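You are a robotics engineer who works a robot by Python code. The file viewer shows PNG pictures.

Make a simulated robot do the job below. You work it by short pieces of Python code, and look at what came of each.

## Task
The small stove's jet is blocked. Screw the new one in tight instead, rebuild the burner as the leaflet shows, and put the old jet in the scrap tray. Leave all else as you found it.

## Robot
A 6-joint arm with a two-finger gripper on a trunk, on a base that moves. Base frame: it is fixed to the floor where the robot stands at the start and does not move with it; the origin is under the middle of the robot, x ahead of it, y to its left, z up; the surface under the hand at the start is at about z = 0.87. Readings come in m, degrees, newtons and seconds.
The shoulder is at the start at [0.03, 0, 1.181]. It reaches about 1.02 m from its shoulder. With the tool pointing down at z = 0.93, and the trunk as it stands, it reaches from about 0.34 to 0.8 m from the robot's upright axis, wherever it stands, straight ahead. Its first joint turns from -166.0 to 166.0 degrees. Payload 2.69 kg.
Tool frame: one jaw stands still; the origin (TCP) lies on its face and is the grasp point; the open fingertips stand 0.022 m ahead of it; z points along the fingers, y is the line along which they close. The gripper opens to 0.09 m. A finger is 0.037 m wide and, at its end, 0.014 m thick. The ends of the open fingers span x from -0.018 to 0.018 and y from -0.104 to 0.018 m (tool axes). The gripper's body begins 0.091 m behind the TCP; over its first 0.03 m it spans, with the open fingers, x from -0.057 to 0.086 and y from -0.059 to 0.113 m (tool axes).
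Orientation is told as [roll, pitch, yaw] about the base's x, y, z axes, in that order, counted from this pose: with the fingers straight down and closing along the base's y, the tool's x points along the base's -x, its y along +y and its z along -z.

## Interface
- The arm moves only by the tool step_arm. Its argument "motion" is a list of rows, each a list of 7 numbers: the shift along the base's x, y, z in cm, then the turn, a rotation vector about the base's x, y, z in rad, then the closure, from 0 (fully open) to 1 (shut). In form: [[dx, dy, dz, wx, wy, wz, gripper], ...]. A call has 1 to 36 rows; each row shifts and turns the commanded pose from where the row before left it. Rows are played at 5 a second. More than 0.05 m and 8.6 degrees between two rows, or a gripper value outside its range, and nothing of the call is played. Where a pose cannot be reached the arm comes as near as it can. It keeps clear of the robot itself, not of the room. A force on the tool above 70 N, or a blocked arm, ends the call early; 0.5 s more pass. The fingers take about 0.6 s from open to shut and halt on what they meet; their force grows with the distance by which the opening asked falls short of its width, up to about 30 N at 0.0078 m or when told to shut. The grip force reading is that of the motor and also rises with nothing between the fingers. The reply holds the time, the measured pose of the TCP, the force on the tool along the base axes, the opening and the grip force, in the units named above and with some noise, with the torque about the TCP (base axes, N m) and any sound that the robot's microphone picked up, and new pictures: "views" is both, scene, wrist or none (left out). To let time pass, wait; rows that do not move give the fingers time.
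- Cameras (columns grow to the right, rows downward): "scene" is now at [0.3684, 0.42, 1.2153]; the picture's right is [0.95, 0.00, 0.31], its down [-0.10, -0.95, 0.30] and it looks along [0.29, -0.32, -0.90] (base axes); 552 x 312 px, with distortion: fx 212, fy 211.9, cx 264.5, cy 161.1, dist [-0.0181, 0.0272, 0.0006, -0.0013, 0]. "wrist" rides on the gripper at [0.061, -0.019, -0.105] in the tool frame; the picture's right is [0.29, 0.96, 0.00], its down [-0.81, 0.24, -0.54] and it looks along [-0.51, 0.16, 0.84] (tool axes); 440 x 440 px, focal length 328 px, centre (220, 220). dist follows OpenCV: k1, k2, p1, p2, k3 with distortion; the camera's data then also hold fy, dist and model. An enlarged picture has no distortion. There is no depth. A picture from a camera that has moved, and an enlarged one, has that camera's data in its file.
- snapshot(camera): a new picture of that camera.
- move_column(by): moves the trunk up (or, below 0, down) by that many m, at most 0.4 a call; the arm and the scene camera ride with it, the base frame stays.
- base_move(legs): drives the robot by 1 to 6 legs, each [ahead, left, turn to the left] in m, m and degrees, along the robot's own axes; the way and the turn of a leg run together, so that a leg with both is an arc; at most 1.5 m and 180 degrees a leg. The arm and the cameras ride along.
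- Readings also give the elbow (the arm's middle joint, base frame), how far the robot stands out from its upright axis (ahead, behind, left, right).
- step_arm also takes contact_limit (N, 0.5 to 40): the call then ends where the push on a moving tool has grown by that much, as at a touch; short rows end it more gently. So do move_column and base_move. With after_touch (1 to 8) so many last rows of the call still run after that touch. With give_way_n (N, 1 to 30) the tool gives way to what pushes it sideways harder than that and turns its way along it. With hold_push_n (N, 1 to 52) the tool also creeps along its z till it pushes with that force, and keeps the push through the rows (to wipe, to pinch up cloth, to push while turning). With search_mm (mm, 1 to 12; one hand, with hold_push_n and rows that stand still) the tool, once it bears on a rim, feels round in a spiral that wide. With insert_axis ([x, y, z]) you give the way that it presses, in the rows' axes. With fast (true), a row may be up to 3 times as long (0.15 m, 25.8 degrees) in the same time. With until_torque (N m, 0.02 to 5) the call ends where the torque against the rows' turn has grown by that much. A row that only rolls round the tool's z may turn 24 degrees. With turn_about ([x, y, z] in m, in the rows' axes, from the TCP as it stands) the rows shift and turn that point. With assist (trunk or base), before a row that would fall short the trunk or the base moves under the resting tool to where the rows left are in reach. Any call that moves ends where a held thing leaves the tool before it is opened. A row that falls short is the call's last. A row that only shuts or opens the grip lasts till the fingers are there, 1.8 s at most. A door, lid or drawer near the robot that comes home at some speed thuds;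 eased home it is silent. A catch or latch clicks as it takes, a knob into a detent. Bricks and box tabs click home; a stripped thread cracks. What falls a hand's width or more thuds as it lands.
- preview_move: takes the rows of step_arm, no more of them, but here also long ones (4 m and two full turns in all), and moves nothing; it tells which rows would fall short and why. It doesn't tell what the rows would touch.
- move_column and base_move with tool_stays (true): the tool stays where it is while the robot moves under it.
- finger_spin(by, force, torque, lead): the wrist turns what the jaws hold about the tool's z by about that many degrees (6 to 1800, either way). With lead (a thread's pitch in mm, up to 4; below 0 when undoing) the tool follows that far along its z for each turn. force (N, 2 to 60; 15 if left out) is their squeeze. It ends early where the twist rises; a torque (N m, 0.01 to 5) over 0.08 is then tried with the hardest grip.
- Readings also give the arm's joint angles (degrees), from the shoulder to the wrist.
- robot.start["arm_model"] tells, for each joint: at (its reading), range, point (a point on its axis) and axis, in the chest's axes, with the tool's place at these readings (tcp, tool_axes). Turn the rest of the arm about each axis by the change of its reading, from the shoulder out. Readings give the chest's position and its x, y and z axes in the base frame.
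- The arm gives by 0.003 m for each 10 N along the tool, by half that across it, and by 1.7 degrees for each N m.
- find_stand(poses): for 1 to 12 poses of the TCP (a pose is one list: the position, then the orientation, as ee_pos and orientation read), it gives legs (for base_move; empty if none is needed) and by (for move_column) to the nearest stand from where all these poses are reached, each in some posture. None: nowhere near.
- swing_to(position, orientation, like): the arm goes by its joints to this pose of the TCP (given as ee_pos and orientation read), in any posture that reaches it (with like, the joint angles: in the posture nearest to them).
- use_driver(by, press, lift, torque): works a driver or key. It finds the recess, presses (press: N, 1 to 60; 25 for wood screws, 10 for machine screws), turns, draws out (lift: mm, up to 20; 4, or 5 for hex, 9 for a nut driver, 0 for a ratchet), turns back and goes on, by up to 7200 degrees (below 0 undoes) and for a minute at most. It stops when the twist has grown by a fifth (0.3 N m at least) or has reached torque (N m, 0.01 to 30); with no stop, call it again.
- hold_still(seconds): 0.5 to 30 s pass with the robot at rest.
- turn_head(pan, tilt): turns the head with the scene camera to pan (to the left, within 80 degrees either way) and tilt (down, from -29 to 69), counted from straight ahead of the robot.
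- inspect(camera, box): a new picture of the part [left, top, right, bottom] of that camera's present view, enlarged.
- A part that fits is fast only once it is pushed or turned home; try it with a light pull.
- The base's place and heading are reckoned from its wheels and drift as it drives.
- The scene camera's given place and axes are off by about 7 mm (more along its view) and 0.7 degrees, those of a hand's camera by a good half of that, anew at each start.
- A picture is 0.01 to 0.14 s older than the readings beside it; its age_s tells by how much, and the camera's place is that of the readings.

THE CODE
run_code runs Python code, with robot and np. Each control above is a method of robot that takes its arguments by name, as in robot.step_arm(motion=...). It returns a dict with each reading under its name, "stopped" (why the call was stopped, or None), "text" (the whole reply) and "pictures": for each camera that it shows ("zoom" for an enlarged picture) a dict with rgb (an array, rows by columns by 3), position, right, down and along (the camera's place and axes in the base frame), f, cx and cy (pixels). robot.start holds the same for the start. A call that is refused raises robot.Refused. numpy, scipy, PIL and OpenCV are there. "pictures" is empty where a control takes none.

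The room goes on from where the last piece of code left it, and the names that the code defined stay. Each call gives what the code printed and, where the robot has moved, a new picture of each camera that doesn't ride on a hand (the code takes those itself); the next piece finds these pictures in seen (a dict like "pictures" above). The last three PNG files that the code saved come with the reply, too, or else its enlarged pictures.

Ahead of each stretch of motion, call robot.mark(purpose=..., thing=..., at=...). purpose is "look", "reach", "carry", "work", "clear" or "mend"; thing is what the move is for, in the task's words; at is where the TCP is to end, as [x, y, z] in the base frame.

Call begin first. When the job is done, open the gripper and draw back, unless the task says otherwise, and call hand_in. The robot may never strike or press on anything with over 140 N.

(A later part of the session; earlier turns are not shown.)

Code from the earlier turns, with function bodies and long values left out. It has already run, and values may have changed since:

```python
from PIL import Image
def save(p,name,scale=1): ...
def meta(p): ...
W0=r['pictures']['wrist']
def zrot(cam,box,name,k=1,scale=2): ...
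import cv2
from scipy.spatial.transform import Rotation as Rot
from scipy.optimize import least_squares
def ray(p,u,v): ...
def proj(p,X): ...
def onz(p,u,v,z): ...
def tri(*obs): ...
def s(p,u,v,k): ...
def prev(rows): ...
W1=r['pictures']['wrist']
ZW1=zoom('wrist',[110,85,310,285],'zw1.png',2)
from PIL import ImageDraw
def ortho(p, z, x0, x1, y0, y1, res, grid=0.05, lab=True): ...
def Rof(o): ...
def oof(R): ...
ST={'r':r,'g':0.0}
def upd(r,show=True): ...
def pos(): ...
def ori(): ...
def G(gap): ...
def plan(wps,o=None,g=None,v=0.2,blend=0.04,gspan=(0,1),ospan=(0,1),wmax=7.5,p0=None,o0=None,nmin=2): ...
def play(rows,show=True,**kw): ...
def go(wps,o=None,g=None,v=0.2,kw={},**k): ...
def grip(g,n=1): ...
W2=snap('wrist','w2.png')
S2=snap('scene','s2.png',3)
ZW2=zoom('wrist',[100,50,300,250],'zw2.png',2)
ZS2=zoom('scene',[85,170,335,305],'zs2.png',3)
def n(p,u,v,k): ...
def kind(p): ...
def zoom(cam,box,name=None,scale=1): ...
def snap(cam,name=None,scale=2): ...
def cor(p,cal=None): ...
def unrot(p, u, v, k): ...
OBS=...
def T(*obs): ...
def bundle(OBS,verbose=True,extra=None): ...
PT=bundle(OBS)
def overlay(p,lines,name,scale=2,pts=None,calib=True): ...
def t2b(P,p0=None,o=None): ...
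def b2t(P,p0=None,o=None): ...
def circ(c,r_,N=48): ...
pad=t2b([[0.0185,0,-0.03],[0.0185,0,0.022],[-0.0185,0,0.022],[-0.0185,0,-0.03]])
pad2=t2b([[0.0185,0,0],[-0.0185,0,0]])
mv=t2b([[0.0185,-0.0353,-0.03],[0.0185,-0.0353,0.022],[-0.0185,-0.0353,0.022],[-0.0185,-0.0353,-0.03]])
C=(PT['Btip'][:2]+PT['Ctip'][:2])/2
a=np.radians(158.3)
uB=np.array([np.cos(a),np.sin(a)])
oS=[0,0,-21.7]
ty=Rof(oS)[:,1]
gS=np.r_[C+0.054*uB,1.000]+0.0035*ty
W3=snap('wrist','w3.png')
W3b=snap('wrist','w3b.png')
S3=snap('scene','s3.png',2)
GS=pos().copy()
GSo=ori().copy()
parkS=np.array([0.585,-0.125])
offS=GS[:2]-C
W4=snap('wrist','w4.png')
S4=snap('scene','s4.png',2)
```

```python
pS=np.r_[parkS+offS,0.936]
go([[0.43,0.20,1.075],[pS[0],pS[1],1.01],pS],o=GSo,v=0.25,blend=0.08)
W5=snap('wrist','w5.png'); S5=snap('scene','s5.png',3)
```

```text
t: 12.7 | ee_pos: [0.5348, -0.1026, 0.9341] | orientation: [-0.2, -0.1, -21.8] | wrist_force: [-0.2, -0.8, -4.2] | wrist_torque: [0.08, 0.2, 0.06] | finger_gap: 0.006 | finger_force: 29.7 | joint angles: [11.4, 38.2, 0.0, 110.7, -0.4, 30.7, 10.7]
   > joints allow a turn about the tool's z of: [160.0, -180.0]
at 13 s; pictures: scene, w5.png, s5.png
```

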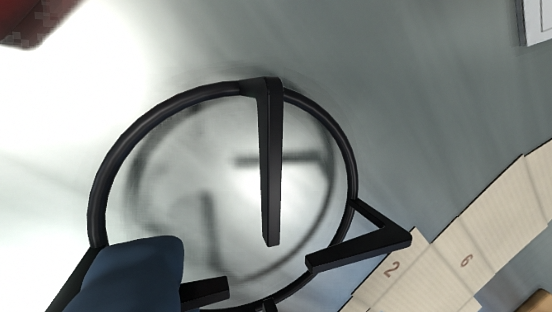

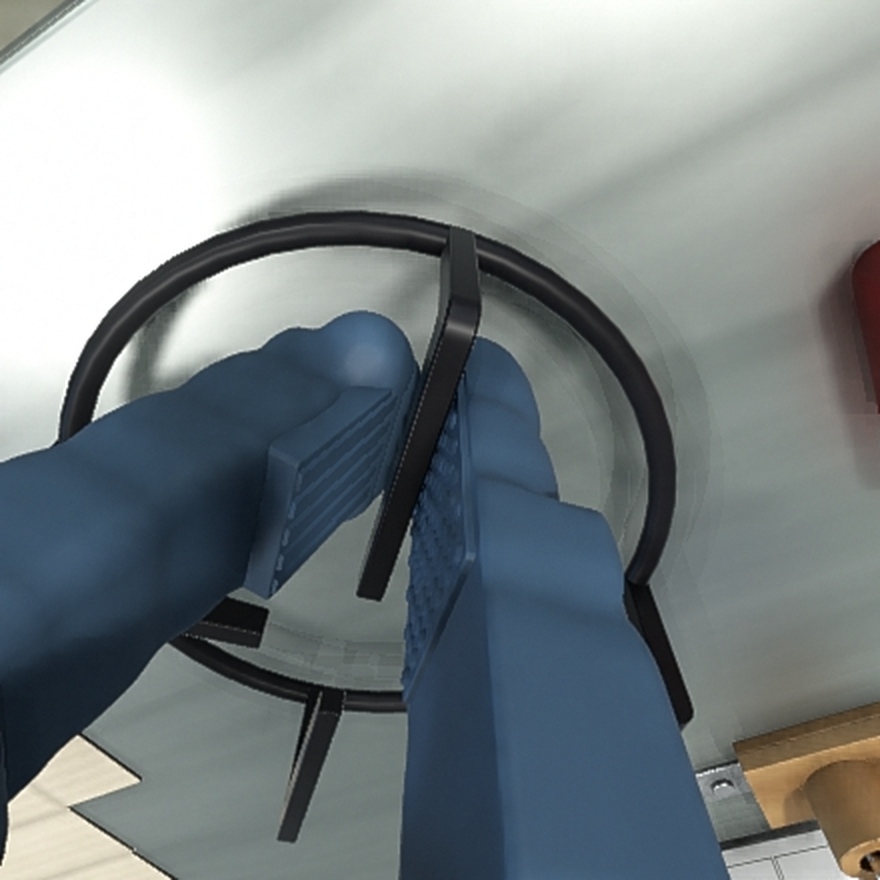

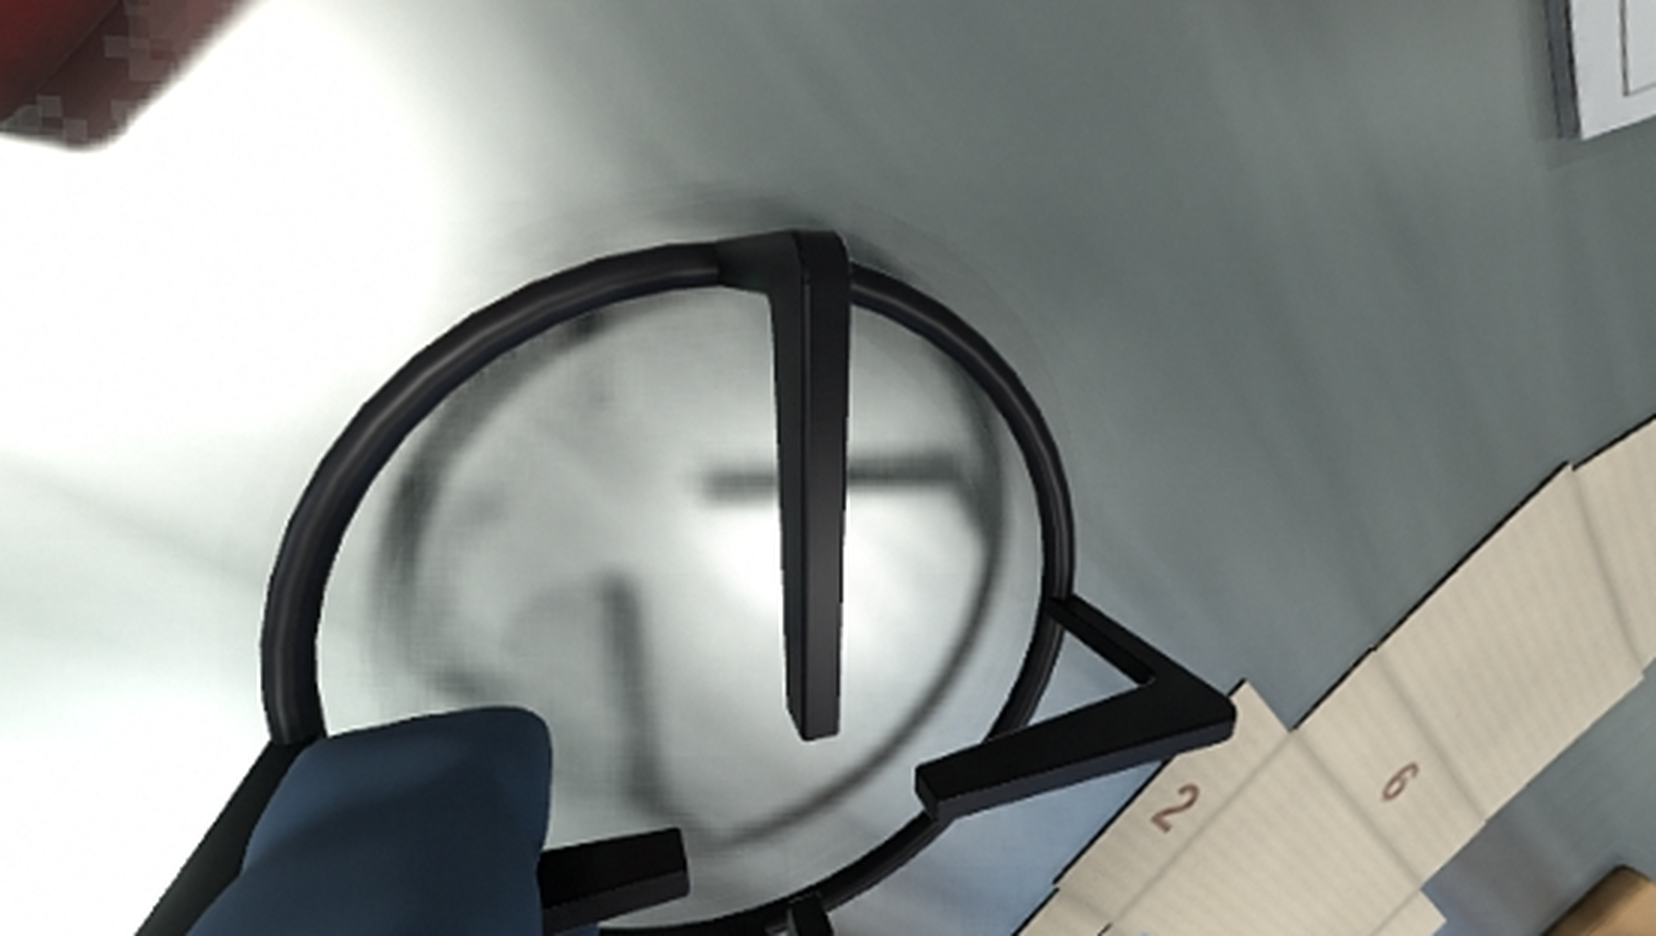

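```python
def down(d,lim=3,step=0.004,**kw):
    N=int(np.ceil(abs(d)/step))
    return play([[0,0,-d/N*100,0,0,0,ST['g']]]*N,contact_limit=lim,**kw)
down(0.024,lim=4)
PS=pos().copy(); PSo=ori().copy()
def fitcirc(obs,c0,r0,fixz=None,fixr=None):
    def res(x):
        out=[]
        z=x[2] if fixz is None else fixz; rr=x[3] if fixr is None else fixr
        for p,k,pts in obs:
            q=cor(p)
            for u,v in pts:
                P=onz(q,u/k,v/k,z); out.append(np.linalg.norm(P[:2]-x[:2])-rr)
        return np.r_[np.array(out)*1000,(x[2]-c0[2])*1e-3,(x[3]-r0)*1e-3]
    s_=least_squares(res,np.r_[c0,r0],x_scale=0.001); return s_.x,np.round(s_.fun[:-2],1)
print('cap top',fitcirc([(ZW2,2,[(350,538),(250,570),(195,635),(230,788),(300,835),(380,845),(450,828),(480,570)]),
 (ZS2,3,[(712,270),(745,160),(850,70),(1040,80),(1120,160),(1135,250),(1060,380),(900,440),(780,400)]),
 (ZW1,2,[(430,408),(360,430),(312,505),(340,585),(410,624)])],[0.413,0.352,0.99],0.027))
```

```text
t: 14.4 | ee_pos: [0.5352, -0.1022, 0.9191] | orientation: [-0.3, -0.3, -21.8] | wrist_force: [-0.2, 0.7, -1.5] | wrist_torque: [-0.01, 0.11, 0.04] | finger_gap: 0.006 | finger_force: 30.1 | joint angles: [11.3, 40.1, 0.0, 110.5, -0.8, 28.9, 11.2] | stopped: stopped in row 6: the force on the tool changed by as much as was asked; the commanded pose now lies on the row's line, as far along as the tool got
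   > joints allow a turn about the tool's z of: [160.0, -180.0]
   > stopped in row 6: the force on the tool changed by as much as was asked; the commanded pose now lies on the row's line, as far along as the tool got
cap top (array([0.4128, 0.3529, 0.9861, 0.0272]), array([ 0.4,  0.2,  0.4,  0.4,  0.4, -0.5, -1. ,  1.7, -0.7, -0.3,  0.7,
       -0.2, -0.2,  0.2,  0.4,  0.4, -0.4, -1.4, -0.8,  0.1,  0.2, -0.1]))
at 14 s; pictures: scene
```

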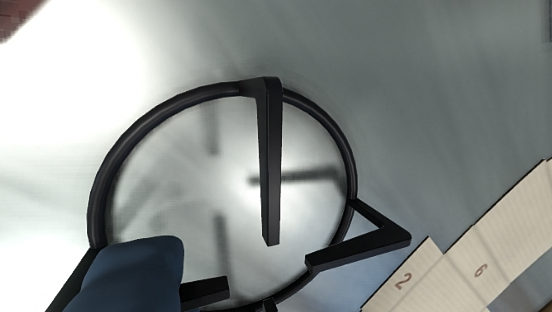

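```python
W2['tcp']=np.array([0.376,0.3818,1.073]); W2['o']=np.array([0,-0.2,-21.9])
def sideview(p,x,y0=-0.11,y1=0.04,z0=-0.07,z1=0.04,res=0.0002):
    ys=np.arange(y0,y1,res); zs=np.arange(z0,z1,res); Z,Y=np.meshgrid(zs,ys,indexing='ij')
    P=t2b(np.stack([np.full(Z.size,x),Y.ravel(),Z.ravel()],1),p['tcp'],p['o'])
    uv=proj(cor(p),P).reshape(Z.shape+(2,)).astype(np.float32)
    im=Image.fromarray(cv2.remap(np.asarray(p['rgb']).astype(np.uint8),uv[...,0]-0.5,uv[...,1]-0.5,cv2.INTER_CUBIC)); d=ImageDraw.Draw(im,'RGBA')
    for y in np.arange(np.ceil(y0/0.01)*0.01,y1,0.01): c=(y-y0)/res; d.line([(c,0),(c,im.height)],fill=(0,255,0,90)); d.text((c+2,2),'%d'%round(y*1000),fill='red')
    for z in np.arange(np.ceil(z0/0.01)*0.01,z1,0.01): c=(z-z0)/res; d.line([(0,c),(im.width,c)],fill=(0,255,0,90)); d.text((2,c+2),'%d'%round(z*1000),fill='red')
    return im
def hcat(ims,name):
    W=sum(i.width for i in ims); H=max(i.height for i in ims); o=Image.new('RGB',(W,H)); x=0
    for i in ims: o.paste(i,(x,0)); x+=i.width
    o.save(name)
hcat([sideview(p,0.0185,y0=-0.07,y1=0.03) for p in (W2,W3,W3b)],'a.png')
```

```text
at 14 s; pictures: a.png
```

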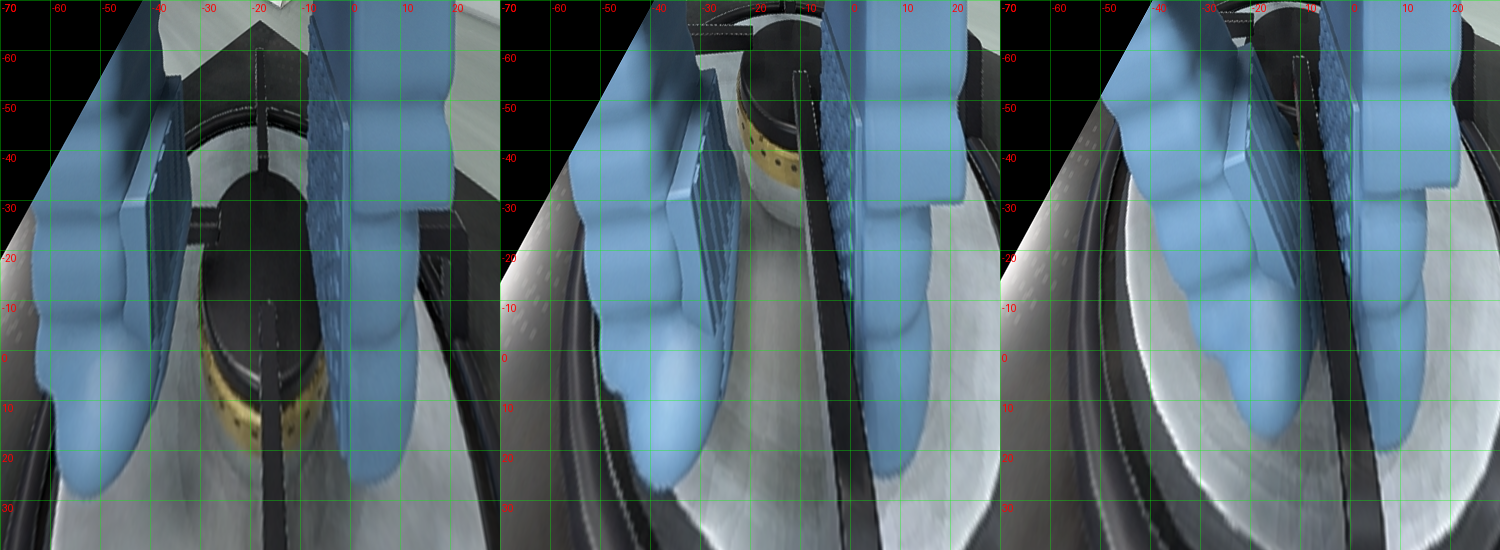

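```python
r=robot.snapshot(camera='wrist'); print(r['text'])
def tool_from_cam(p):
    Rc=np.stack([p['right'],p['down'],p['along']],1); return Rc,np.array(p['position'])
_zoom1=zoom;_snap1=snap
def zoom(cam,box,name=None,scale=1):
    r=robot.inspect(camera=cam,box=box); p=r['pictures']['zoom']; upd(r,False)
    if name: save(p,name,scale)
    p['kind']=cam[0]; p['tcp']=pos(); p['o']=ori(); return p
def snap(cam,name=None,scale=2):
    r=robot.snapshot(camera=cam); p=r['pictures'][cam]; upd(r,False)
    if name: save(p,name,scale)
    p['kind']=cam[0]; p['tcp']=pos(); p['o']=ori(); return p
upd(r,False); PS=pos().copy(); PSo=ori().copy()
CC=np.array([0.4128,0.3529]); oC=[0,0,-22]; ty=Rof(oC)[:,1]
robot.mark(purpose='clear',thing='pan support',at=(PS+[0,0,0.05]).tolist())
grip(G(0.025))
hov=np.r_[CC,1.035]+0.030*ty
robot.mark(purpose='reach',thing='burner cap',at=(np.r_[CC,1.004]+0.0282*ty).tolist())
go([PS+0.002*ty+[0,0,0.09],[0.44,0.25,1.07],hov],o=oC,g=G(0.066),gspan=(0.2,0.8),v=0.25,blend=0.06)
W6=snap('wrist','w6.png'); S6=snap('scene','s6.png',3); print(pos(),ori())
```

```text
taken
t: 15.1 | ee_pos: [0.5354, -0.1023, 0.9189] | orientation: [-0.3, -0.3, -21.8] | wrist_force: [0.5, 0.6, -1.1] | wrist_torque: [0.0, 0.01, -0.02] | finger_gap: 0.0247 | finger_force: 0.3 | joint angles: [11.3, 40.1, 0.0, 110.4, -0.8, 29.0, 11.2]
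   > mean force: [-0.24, 0.26, -0.53]
   > joints allow a turn about the tool's z of: [160.0, -180.0]
t: 18.9 | ee_pos: [0.4215, 0.3808, 1.0361] | orientation: [0.1, 0.1, -21.9] | wrist_force: [0.5, -1.2, -1.0] | wrist_torque: [-0.01, -0.04, 0.03] | finger_gap: 0.0665 | finger_force: 0.1 | joint angles: [-44.1, 31.4, 0.0, 102.6, 0.2, 45.7, 65.8]
   > joints allow a turn about the tool's z of: [100.0, -230.0]
[0.4215 0.3808 1.0361] [  0.1   0.1 -21.9]
at 19 s; pictures: scene, w6.png, s6.png
```

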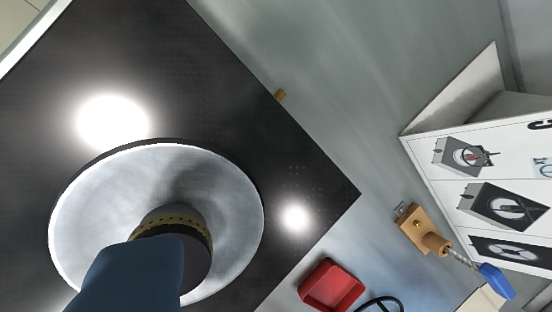

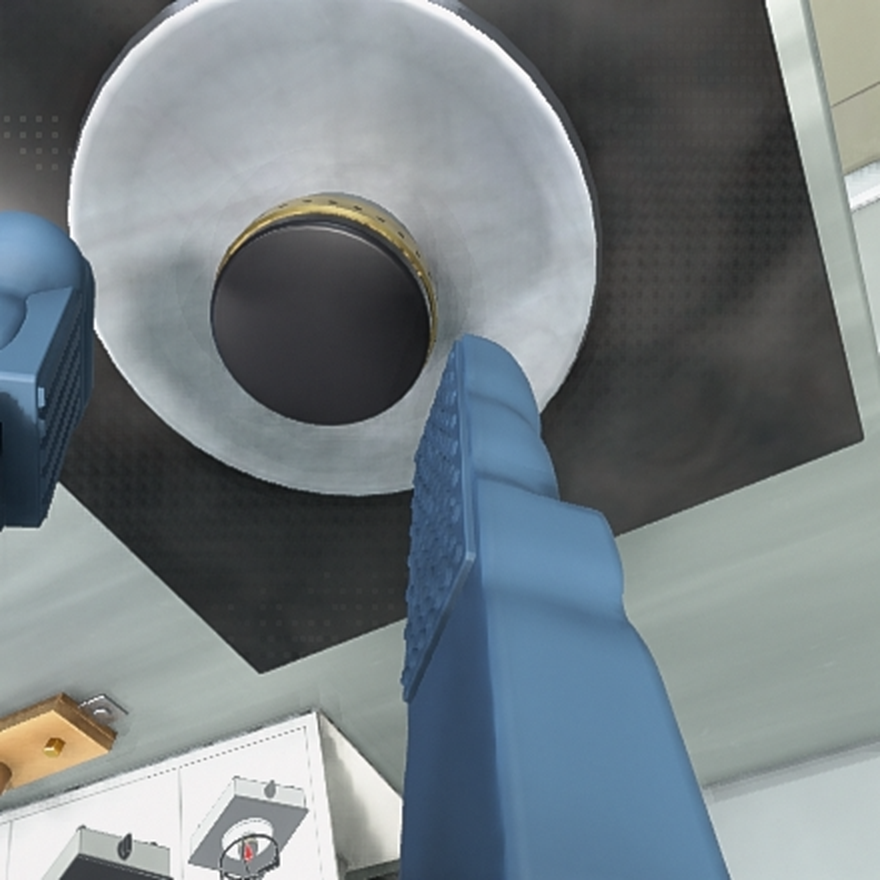

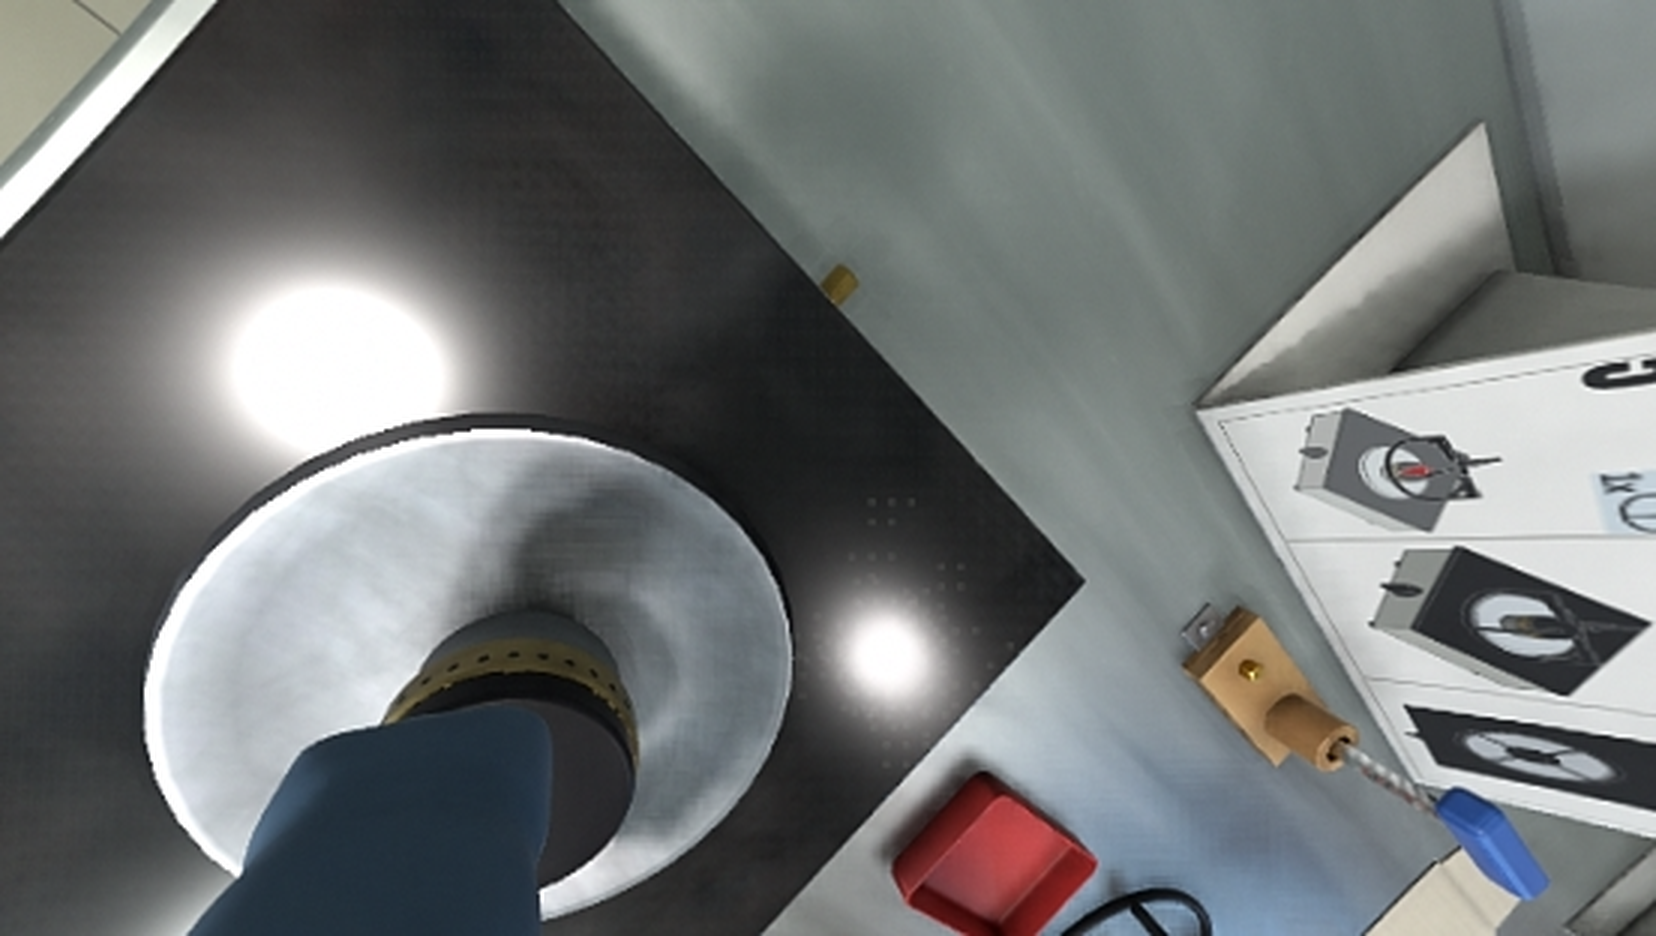

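```python
def mount(p,tp,o):
    Rc,c=tool_from_cam(p); Rt=Rof(o); return Rt.T@Rc, Rt.T@(c-np.array(tp))
Ma,ma=mount(W0,[0.3363,0.3371,1.1483],[-0.1,0.1,0]); Mb,mb=mount(W1,[0.3364,0.3372,1.148],[-0.1,0.1,0]); print(Ma,ma,Mb,mb)
U,_,Vt=np.linalg.svd(Ma+Mb); MW=U@Vt; mW=(ma+mb)/2
def toolpose(p):
    Rc,c=tool_from_cam(p); Rt=Rc@MW.T; U,_,Vt=np.linalg.svd(Rt); Rt=U@Vt; return c-Rt@mW, oof(Rt)
for p in (W2,W3,W3b,W4,W5,W6): 
    print(p['tcp'],p['o'],toolpose(p)); p['tcp'],p['o']=toolpose(p)
def refresh():
    p=robot.snapshot(camera='wrist')['pictures']['wrist']; tp,o=toolpose(p); ST['r']=dict(ST['r'],ee_pos=tp.tolist(),orientation=o.tolist()); return tp,o
refresh()
ZW6=zoom('wrist',[95,85,235,225],'zw6.png',2); ZS6=zoom('scene',[110,195,240,305],'zs6.png',3)
hcat([sideview(p,0.0185,y0=-0.09,y1=0.03) for p in (W6,W2,W3b)],'a.png')
```

```text
[[ 0.2875 -0.8085 -0.5136]
 [ 0.9578  0.242   0.1553]
 [-0.0013 -0.5365  0.8438]] [ 0.062  -0.0172 -0.1052] [[ 0.2875 -0.809  -0.5128]
 [ 0.9578  0.2426  0.1545]
 [-0.0006 -0.5355  0.8445]] [ 0.0618 -0.017  -0.1053]
[0.376  0.3818 1.073 ] [  0.   -0.2 -21.9] (array([0.3725, 0.3791, 1.0725]), array([ -0.1393,  -0.2577, -21.8953]))
[0.364  0.3754 0.9987] [ -0.3   0.  -21.9] (array([0.3617, 0.3751, 0.9988]), array([ -0.2562,  -0.0728, -21.951 ]))
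[0.3628 0.3759 0.999 ] [ -0.2   0.  -21.9] (array([0.3621, 0.3752, 1.    ]), array([ -0.0934,  -0.0503, -21.7828]))
[0.3636 0.3767 1.0744] [  0.    0.4 -22. ] (array([0.3617, 0.3756, 1.0738]), array([ -0.0446,   0.3462, -21.8663]))
[ 0.5348 -0.1026  0.9341] [ -0.2  -0.1 -21.8] (array([ 0.5342, -0.1046,  0.9345]), array([ -0.2281,  -0.2961, -21.7451]))
[0.4215 0.3808 1.0361] [  0.1   0.1 -21.9] (array([0.421 , 0.3782, 1.0363]), array([  0.1923,   0.0661, -21.7338]))
at 19 s; pictures: zw6.png, zs6.png, a.png
```

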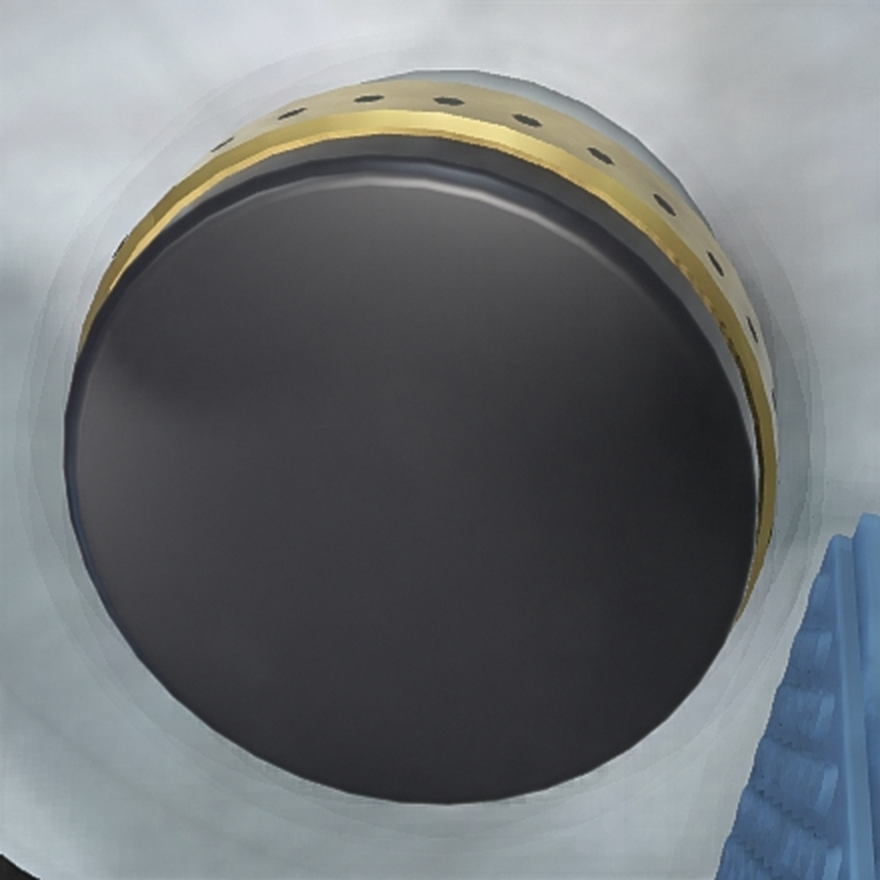

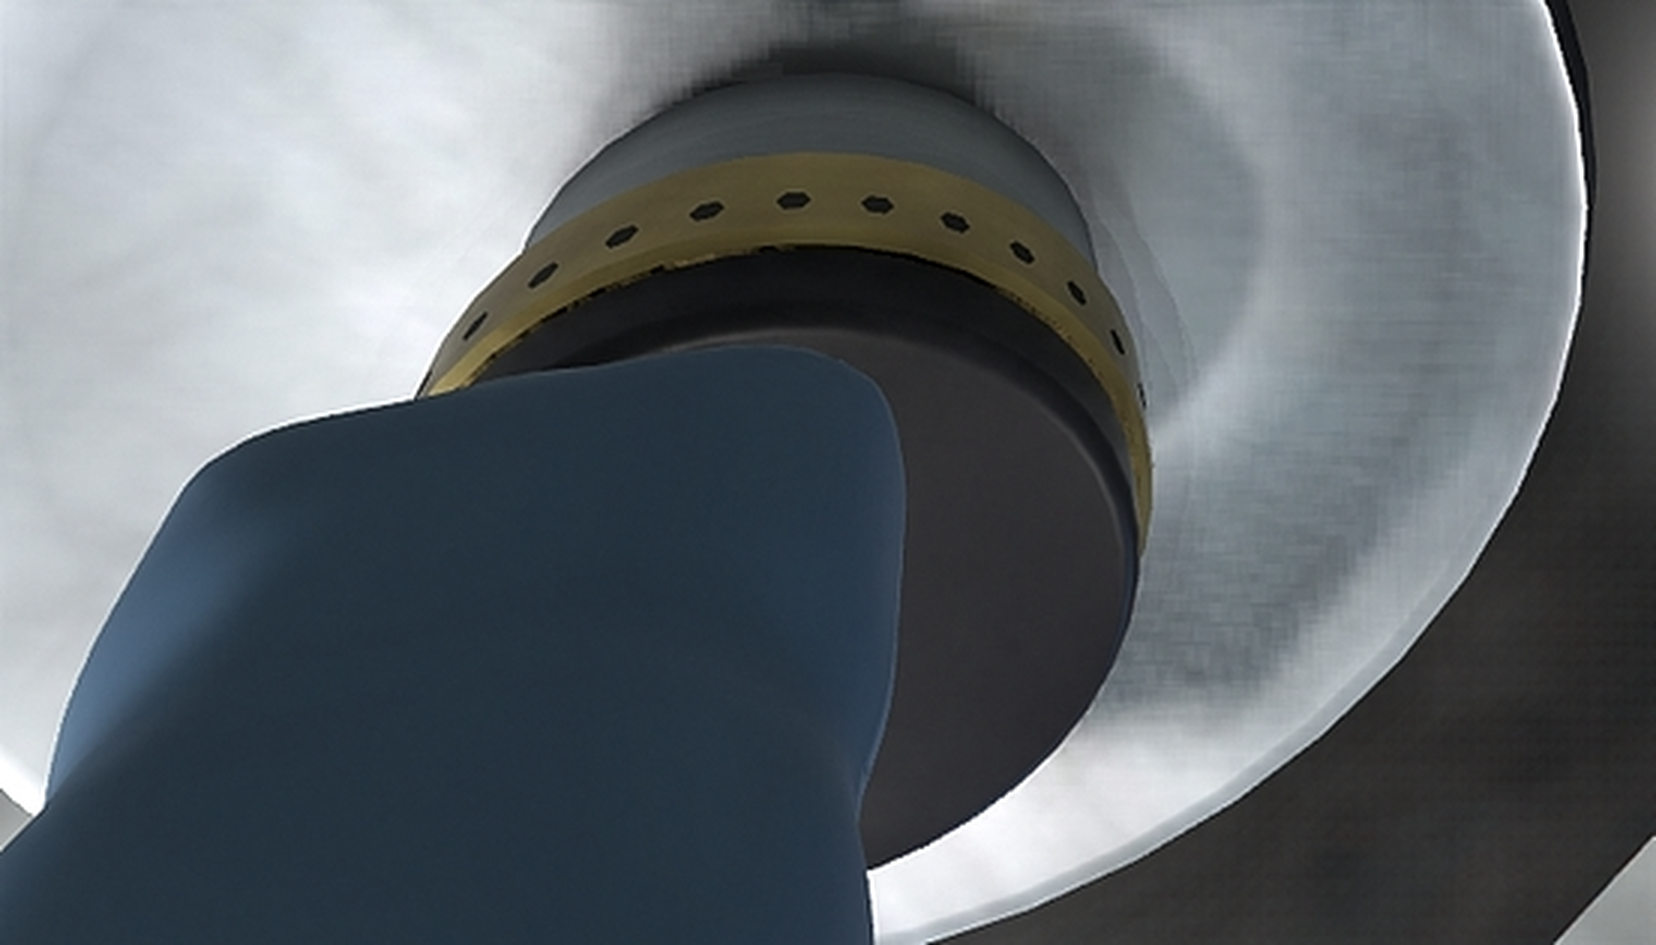

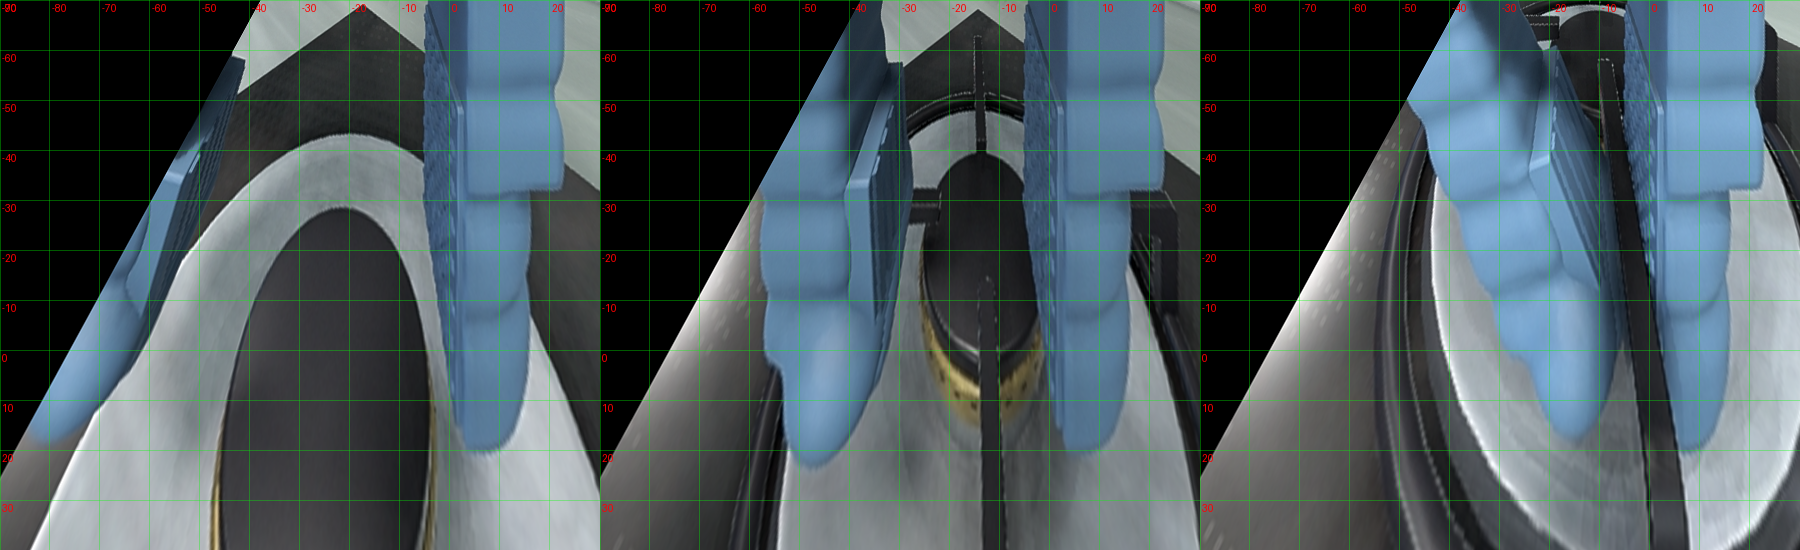

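```python
mW=np.array([0.061,-0.019,-0.105]); print(refresh())
for p in (W0,W1,W2,W3,W3b,W4,W5,W6,ZW6): p['tcp'],p['o']=toolpose(p)
OBS['BR']+= [n(W6,260,673,2),n(S6,1085,581,3),n(S4,757,313,2),n(S3,881,353,2)]
OBS['BL']+= [n(W6,863,438,2),n(W4,793,507,2)]
OBS['leaf']+=[n(W6,316,711,2),n(S6,1196,406,3),n(S4,813,229,2),n(S3,914,236,2)]
OBS['foot']+=[n(S6,1483,122,3),n(S4,993,56,2)]
OBS['jet']+=[n(W6,52,748,2),n(S6,1253,672,3),n(W4,115,750,2)]
PT=bundle(OBS)
capTop=[(ZW6,2,[(72,520),(130,648),(230,740),(330,786),(450,803),(560,785),(660,725),(732,628),(755,500)]),(ZS6,3,[(1132,610),(1090,712),(1000,800),(875,867)])]
print('cap top',fitcirc(capTop,[0.413,0.353,0.987],0.027))
```

```text
(array([0.4209, 0.3803, 1.0365]), array([  0.1923,   0.0661, -21.7338]))
s [ 1.5214  3.825  -9.1962] [-0.0658 -0.5486  0.2601] +- [1.1 1.2 0.8] [0.16 0.18 0.08]
w [ 3.6201 -3.2189 -4.0697] [ 0.3349 -0.3191 -0.3251] +- [1.3 1.5 1.1] [0.17 0.18 0.16]
BR [0.588  0.2878 0.9502] +- [1.1 1.1 1.7] [0.5, 1.4, 0.9, 0.6, 0.4, 0.1, 0.7, 0.2, 1.0, 0.4]
FL [0.2401 0.4196 0.9484] +- [1.5 1.1 2.8] [0.4, 0.4]
FR [0.3415 0.1828 0.9497] +- [1.1 1.8 2.6] [0.3, 0.2]
BL [0.4872 0.5266 0.9458] +- [3.  2.6 3.9] [1.2, 1.4, 0.3, 0.4]
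leaf [0.721  0.2756 0.8739] +- [2.  1.4 2.4] [2.5, 1.0, 1.1, 0.7, 0.1, 1.0, 1.7, 2.7, 1.6]
foot [0.8949 0.3451 0.8762] +- [5.3 1.8 3.9] [0.7, 1.0, 2.4, 0.8, 0.9, 3.0]
jet [0.7228 0.1048 0.8899] +- [2.1 2.4 2.6] [0.5, 0.6, 2.2, 0.7, 1.0, 1.6, 1.0]
Btip [0.3944 0.3612 1.0044] +- [0.9 0.9 1.4] [0.3, 0.1, 1.0]
Ctip [0.4324 0.3458 1.0047] +- [0.8 0.9 1.5] [0.1, 0.1, 0.9, 1.7]
Atip [0.4053 0.3347 1.0053] +- [0.8 0.9 1.4] [0.2, 0.2, 0.9, 1.2]
Dtip [0.4213 0.3753 1.0096] +- [0.8 1.  1.8] [0.0, 0.1]
Cout [0.4931 0.3223 1.0048] +- [0.8 1.  1.6] [0.2, 0.6, 0.6, 0.4]
Aout [0.3821 0.2758 1.0063] +- [0.9 0.9 1.4] [0.2, 0.7, 1.9]
cap top (array([0.4143, 0.3536, 0.9896, 0.0271]), array([ 0.6,  0.7,  0.5,  0.3,  0.1,  0.2, -0. , -0. , -0.1, -1. , -0.5,
       -0.5, -0.2]))
at 19 s; pictures: none, as the robot has not moved
```

```python
CC=np.array([0.4140,0.3536])
def prof(obs,z0=0.98,r0=0.028,c=None):
    c=CC if c is None else c
    def res(x): return np.array([np.linalg.norm(onz(cor(p),u/k,v/k,x[0])[:2]-c)-x[1] for p,k,pts in obs for u,v in pts])*1000
    s_=least_squares(res,[z0,r0],x_scale=0.001); return s_.x,np.round(s_.fun,1)
print('cap top near',prof([(ZW6,2,[(400,158),(250,190),(560,203),(680,300),(130,648),(450,803),(660,725)]),(ZS6,3,[(820,305),(1000,345),(1090,712),(1000,800)])]))
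print('cap bottom',prof([(ZW6,2,[(400,135),(250,168),(560,180),(680,270),(745,380)]),(ZS6,3,[(820,245),(1000,287),(650,272),(1100,385)]),(ZW2,2,[(350,517),(260,543)])]))
print('crown top outer',prof([(ZW6,2,[(400,110),(250,138),(560,152),(690,255),(765,400),(100,290)]),(ZS6,3,[(820,230),(650,252),(1000,268)]),(ZW2,2,[(350,504),(260,530)])]))
print('crown bottom',prof([(ZW6,2,[(400,80),(560,110),(670,180),(300,100)]),(ZS6,3,[(820,152),(650,183),(1000,195),(520,255)]),(ZW2,2,[(350,477),(260,503)]),(W3,2,[(350,471),(290,490)])]))
print('cup base',prof([(ZW6,2,[(450,69),(560,93),(640,143)]),(ZS6,3,[(830,72),(650,120),(1000,120),(560,190)]),(ZW2,2,[(360,451),(280,474)]),(W3,2,[(360,440),(310,452)])],0.955,0.026))
print('tray rim',fitcirc([(W6,2,[(69,200),(130,382),(250,472),(360,495),(560,385),(596,240),(540,80),(130,50)]),(S6,3,[(500,430),(700,495),(792,660),(700,850),(145,700),(230,540)])],[0.414,0.353,0.955],0.076))
```

```text
cap top near (array([0.9894, 0.0272]), array([-0.2, -0.6, -0.2, -0.1,  0.8,  0.4,  0.1,  0.4,  0.2, -0.4, -0.4]))
cap bottom (array([0.9802, 0.0268]), array([-0.2,  0.1, -0.7, -0.3,  0.3, -0.2, -0.4,  0.2, -0.7,  0.9,  1. ]))
crown top outer (array([0.981 , 0.0288]), array([-0.2,  0.1, -0.6, -0.7, -0.5,  0.3, -0.4,  0.3, -0.5,  1.3,  0.9]))
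crown bottom (array([0.9706, 0.0291]), array([-0.5, -0.6, -0.4, -0.4, -0.1,  0.1, -0.7,  0.5,  1. ,  1.4, -0. ,
       -0.2]))
cup base (array([0.9516, 0.0263]), array([-0.7, -1.1, -1.2, -0.2, -0.1, -0.8,  0.3,  0.9,  1.9,  0. ,  1. ]))
tray rim (array([0.4134, 0.3533, 0.9581, 0.0751]), array([-0.2, -0.2, -0.5,  0.2, -0.3, -0.6,  0.8, -0.4,  1.1, -0.3, -0.4,
        1.2, -0.3, -0.2]))
at 19 s; pictures: none, as the robot has not moved
```

```python
def go(wps,o=None,g=None,v=0.2,kw={},**k):
    r=play(plan(wps,o,g,v,**k),**kw); print('  cam pose',*refresh()); return r
CC=np.array([0.4137,0.3534]); oC=[0,0,-22]; ty=Rof(oC)[:,1]
gC=np.r_[CC,0.981]+0.0305*ty
robot.mark(purpose='reach',thing='burner crown with cap',at=gC.tolist())
go([gC+0.0015*ty+[0,0,0.03],gC],o=oC,g=G(0.070),v=0.08,blend=0.015)
W7=snap('wrist','w7.png'); W7['tcp'],W7['o']=toolpose(W7); print(b2t(np.r_[CC,0.981]))
sideview(W7,0.0,y0=-0.09,y1=0.03).save('a.png')
```

```text
t: 20.4 | ee_pos: [0.4282, 0.3834, 0.9796] | orientation: [-0.2, 0.0, -22.1] | wrist_force: [0.3, 0.0, -0.5] | wrist_torque: [0.0, -0.02, -0.01] | finger_gap: 0.0705 | finger_force: 0.1 | joint angles: [-44.0, 37.2, 0.0, 102.5, -0.2, 40.1, 66.3]
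   > joints allow a turn about the tool's z of: [100.0, -240.0]
  cam pose [0.4273 0.3833 0.9795] [ -0.2177  -0.0964 -22.1771]
[ 0.0013 -0.0328 -0.0013]
at 20 s; pictures: scene, w7.png, a.png
```

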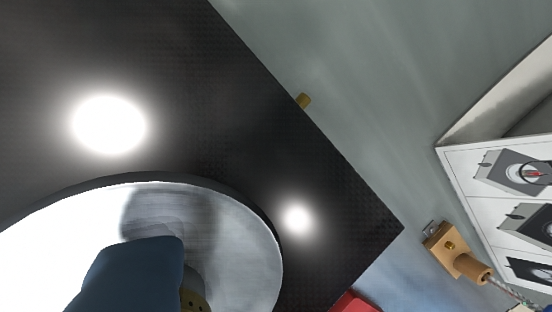

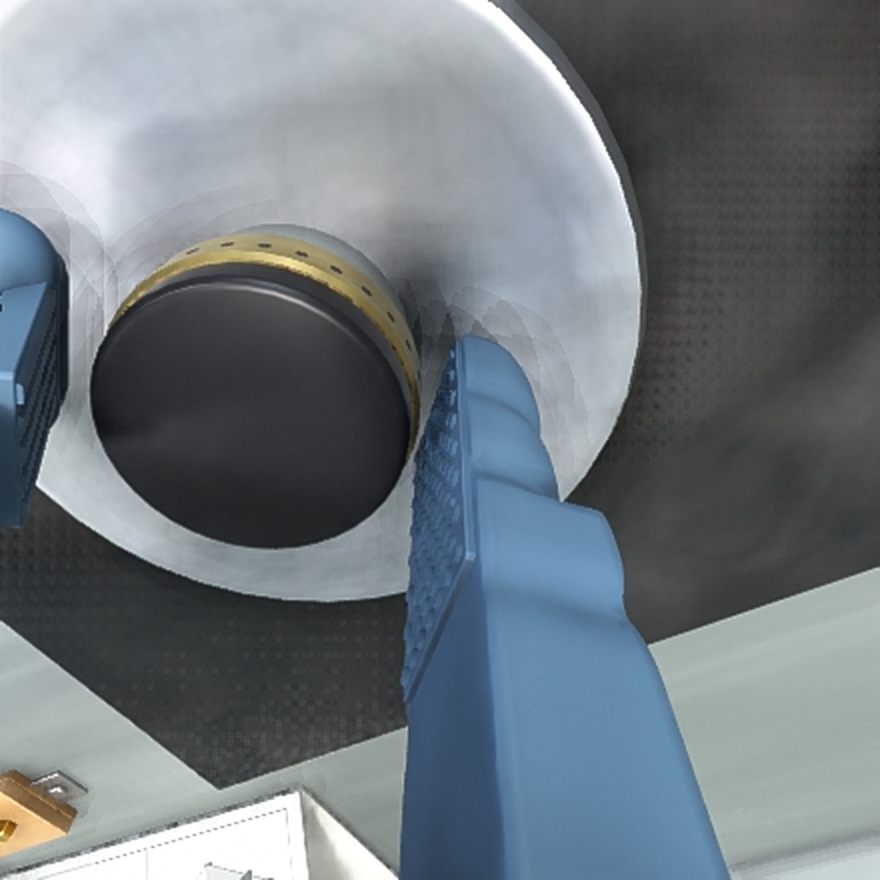

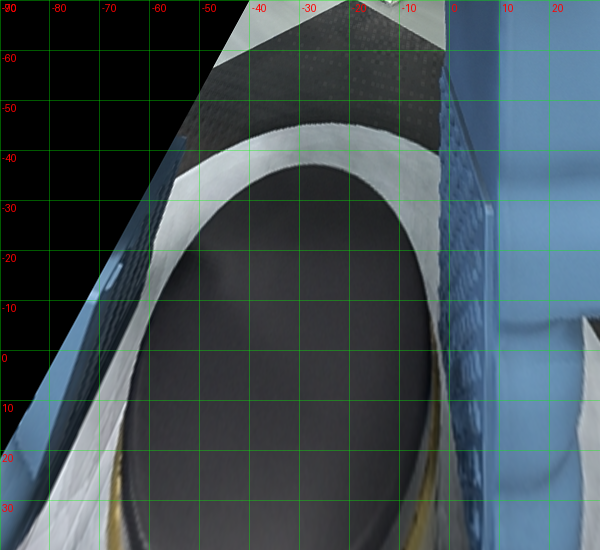

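```python
ST['cmd']=np.array([0.4282,0.3828,0.9795]); ST['cmdR']=Rof([-0.1,0,-22.1])
def play(rows,show=True,**kw):
    rows=[[float(x) for x in r_] for r_ in rows]
    for i in range(0,len(rows),36):
        ch=rows[i:i+36]
        r=robot.step_arm(motion=ch,**kw); ST['g']=ch[-1][6]
        upd(r,show)
        if r['stopped'] or any(k in kw for k in ('hold_push_n','give_way_n','turn_about')):
            ST['cmd']=pos().copy(); ST['cmdR']=Rof(ori())
            if r['stopped']: break
        else:
            for q in ch: ST['cmd']=ST['cmd']+np.array(q[:3])/100; ST['cmdR']=Rot.from_rotvec(q[3:6]).as_matrix()@ST['cmdR']
    return r
def sync(): ST['cmd']=pos().copy(); ST['cmdR']=Rof(ori())
def go(wps,o=None,g=None,v=0.2,kw={},settle=0,**k):
    rows=plan(wps,o,g,v,p0=ST['cmd'],o0=oof(ST['cmdR']),**k); rows+=[[0,0,0,0,0,0,rows[-1][6]]]*settle
    r=play(rows,**kw); print('  cmd',ST['cmd'],'cam pose',*refresh()); return r
def snap(cam,name=None,scale=2):
    p=robot.snapshot(camera=cam)['pictures'][cam]
    if name: save(p,name,scale)
    p['kind']=cam[0]; p['tcp'],p['o']=refresh(); return p
def zoom(cam,box,name=None,scale=1):
    p=robot.inspect(camera=cam,box=box)['pictures']['zoom']
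    if name: save(p,name,scale)
    p['kind']=cam[0]; p['tcp'],p['o']=refresh(); return p
d=-0.0028*ty*100
play([[d[0]/2,d[1]/2,0.04,0,0,0,G(0.065)],[d[0]/2,d[1]/2,0.04,0,0,0,G(0.060)],[0,0,0,0,0,0,G(0.052)],[0,0,0,0,0,0,G(0.052)]])
W8=snap('wrist','w8.png'); print(pos(),ori())
```

```text
t: 21.6 | ee_pos: [0.427, 0.3803, 0.9815] | orientation: [-0.3, 0.0, -22.1] | wrist_force: [0.4, -1.0, 0.9] | wrist_torque: [0.04, -0.06, 0.02] | finger_gap: 0.0563 | finger_force: 14.9 | joint angles: [-43.8, 37.0, 0.0, 102.8, -0.2, 40.2, 66.1]
   > mean force: [-1.12, -0.8, 1.75]
   > joints allow a turn about the tool's z of: [100.0, -240.0]
[0.4264 0.3806 0.9799] [ -0.3003  -0.0588 -22.0456]
at 22 s; pictures: scene, w8.png
```

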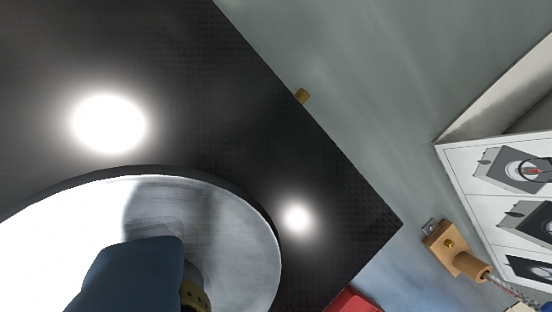

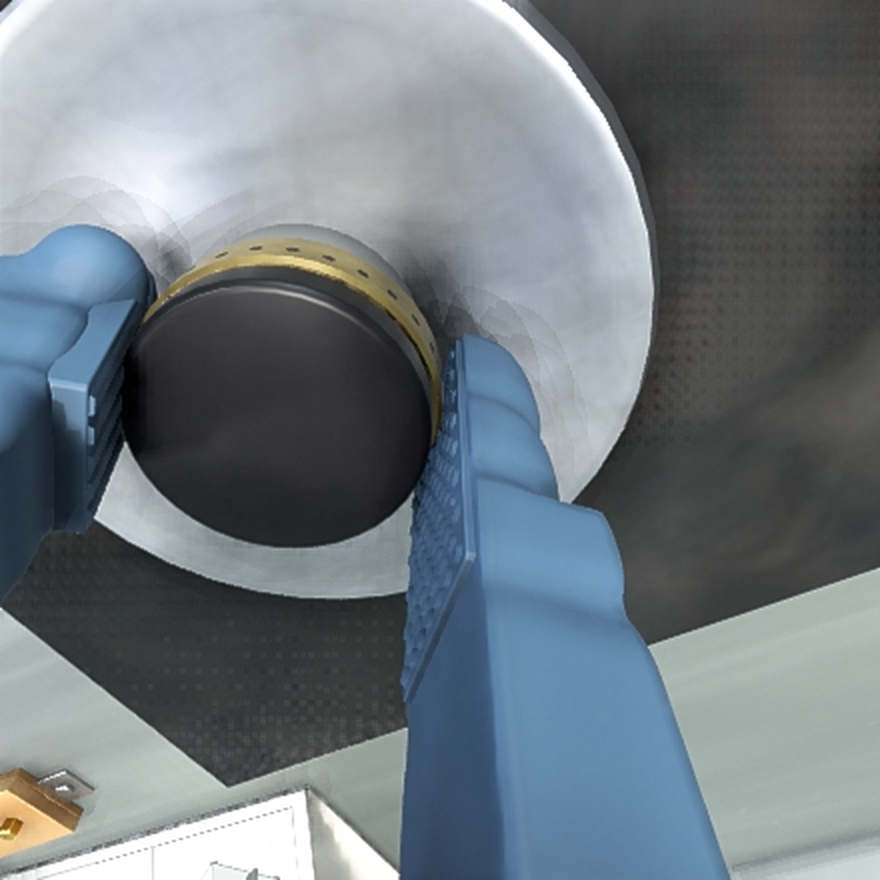

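```python
GC=ST['cmd'].copy(); GCcam=pos().copy(); GCo=ori().copy()
parkC=np.array([0.533,0.303]); offC=GC[:2]-CC
robot.mark(purpose='carry',thing='burner crown with cap',at=[*(parkC+offC).tolist(),0.97])
go([GC+[0,0,0.04]],v=0.06)
W9=snap('wrist','w9.png'); S9=snap('scene','s9.png',2)
```

```text
t: 23.1 | ee_pos: [0.4264, 0.3799, 1.0205] | orientation: [-0.3, 0.0, -22.1] | wrist_force: [0.7, -0.2, -2.4] | wrist_torque: [0.09, -0.02, -0.01] | finger_gap: 0.0563 | finger_force: 15.3 | joint angles: [-43.7, 33.0, 0.0, 102.4, -0.1, 44.6, 66.0]
   > joints allow a turn about the tool's z of: [100.0, -230.0]
  cmd [0.4272 0.3802 1.0203] cam pose [0.4257 0.3795 1.0218] [ -0.1786   0.0126 -22.0734]
at 23 s; pictures: scene, w9.png, s9.png
```

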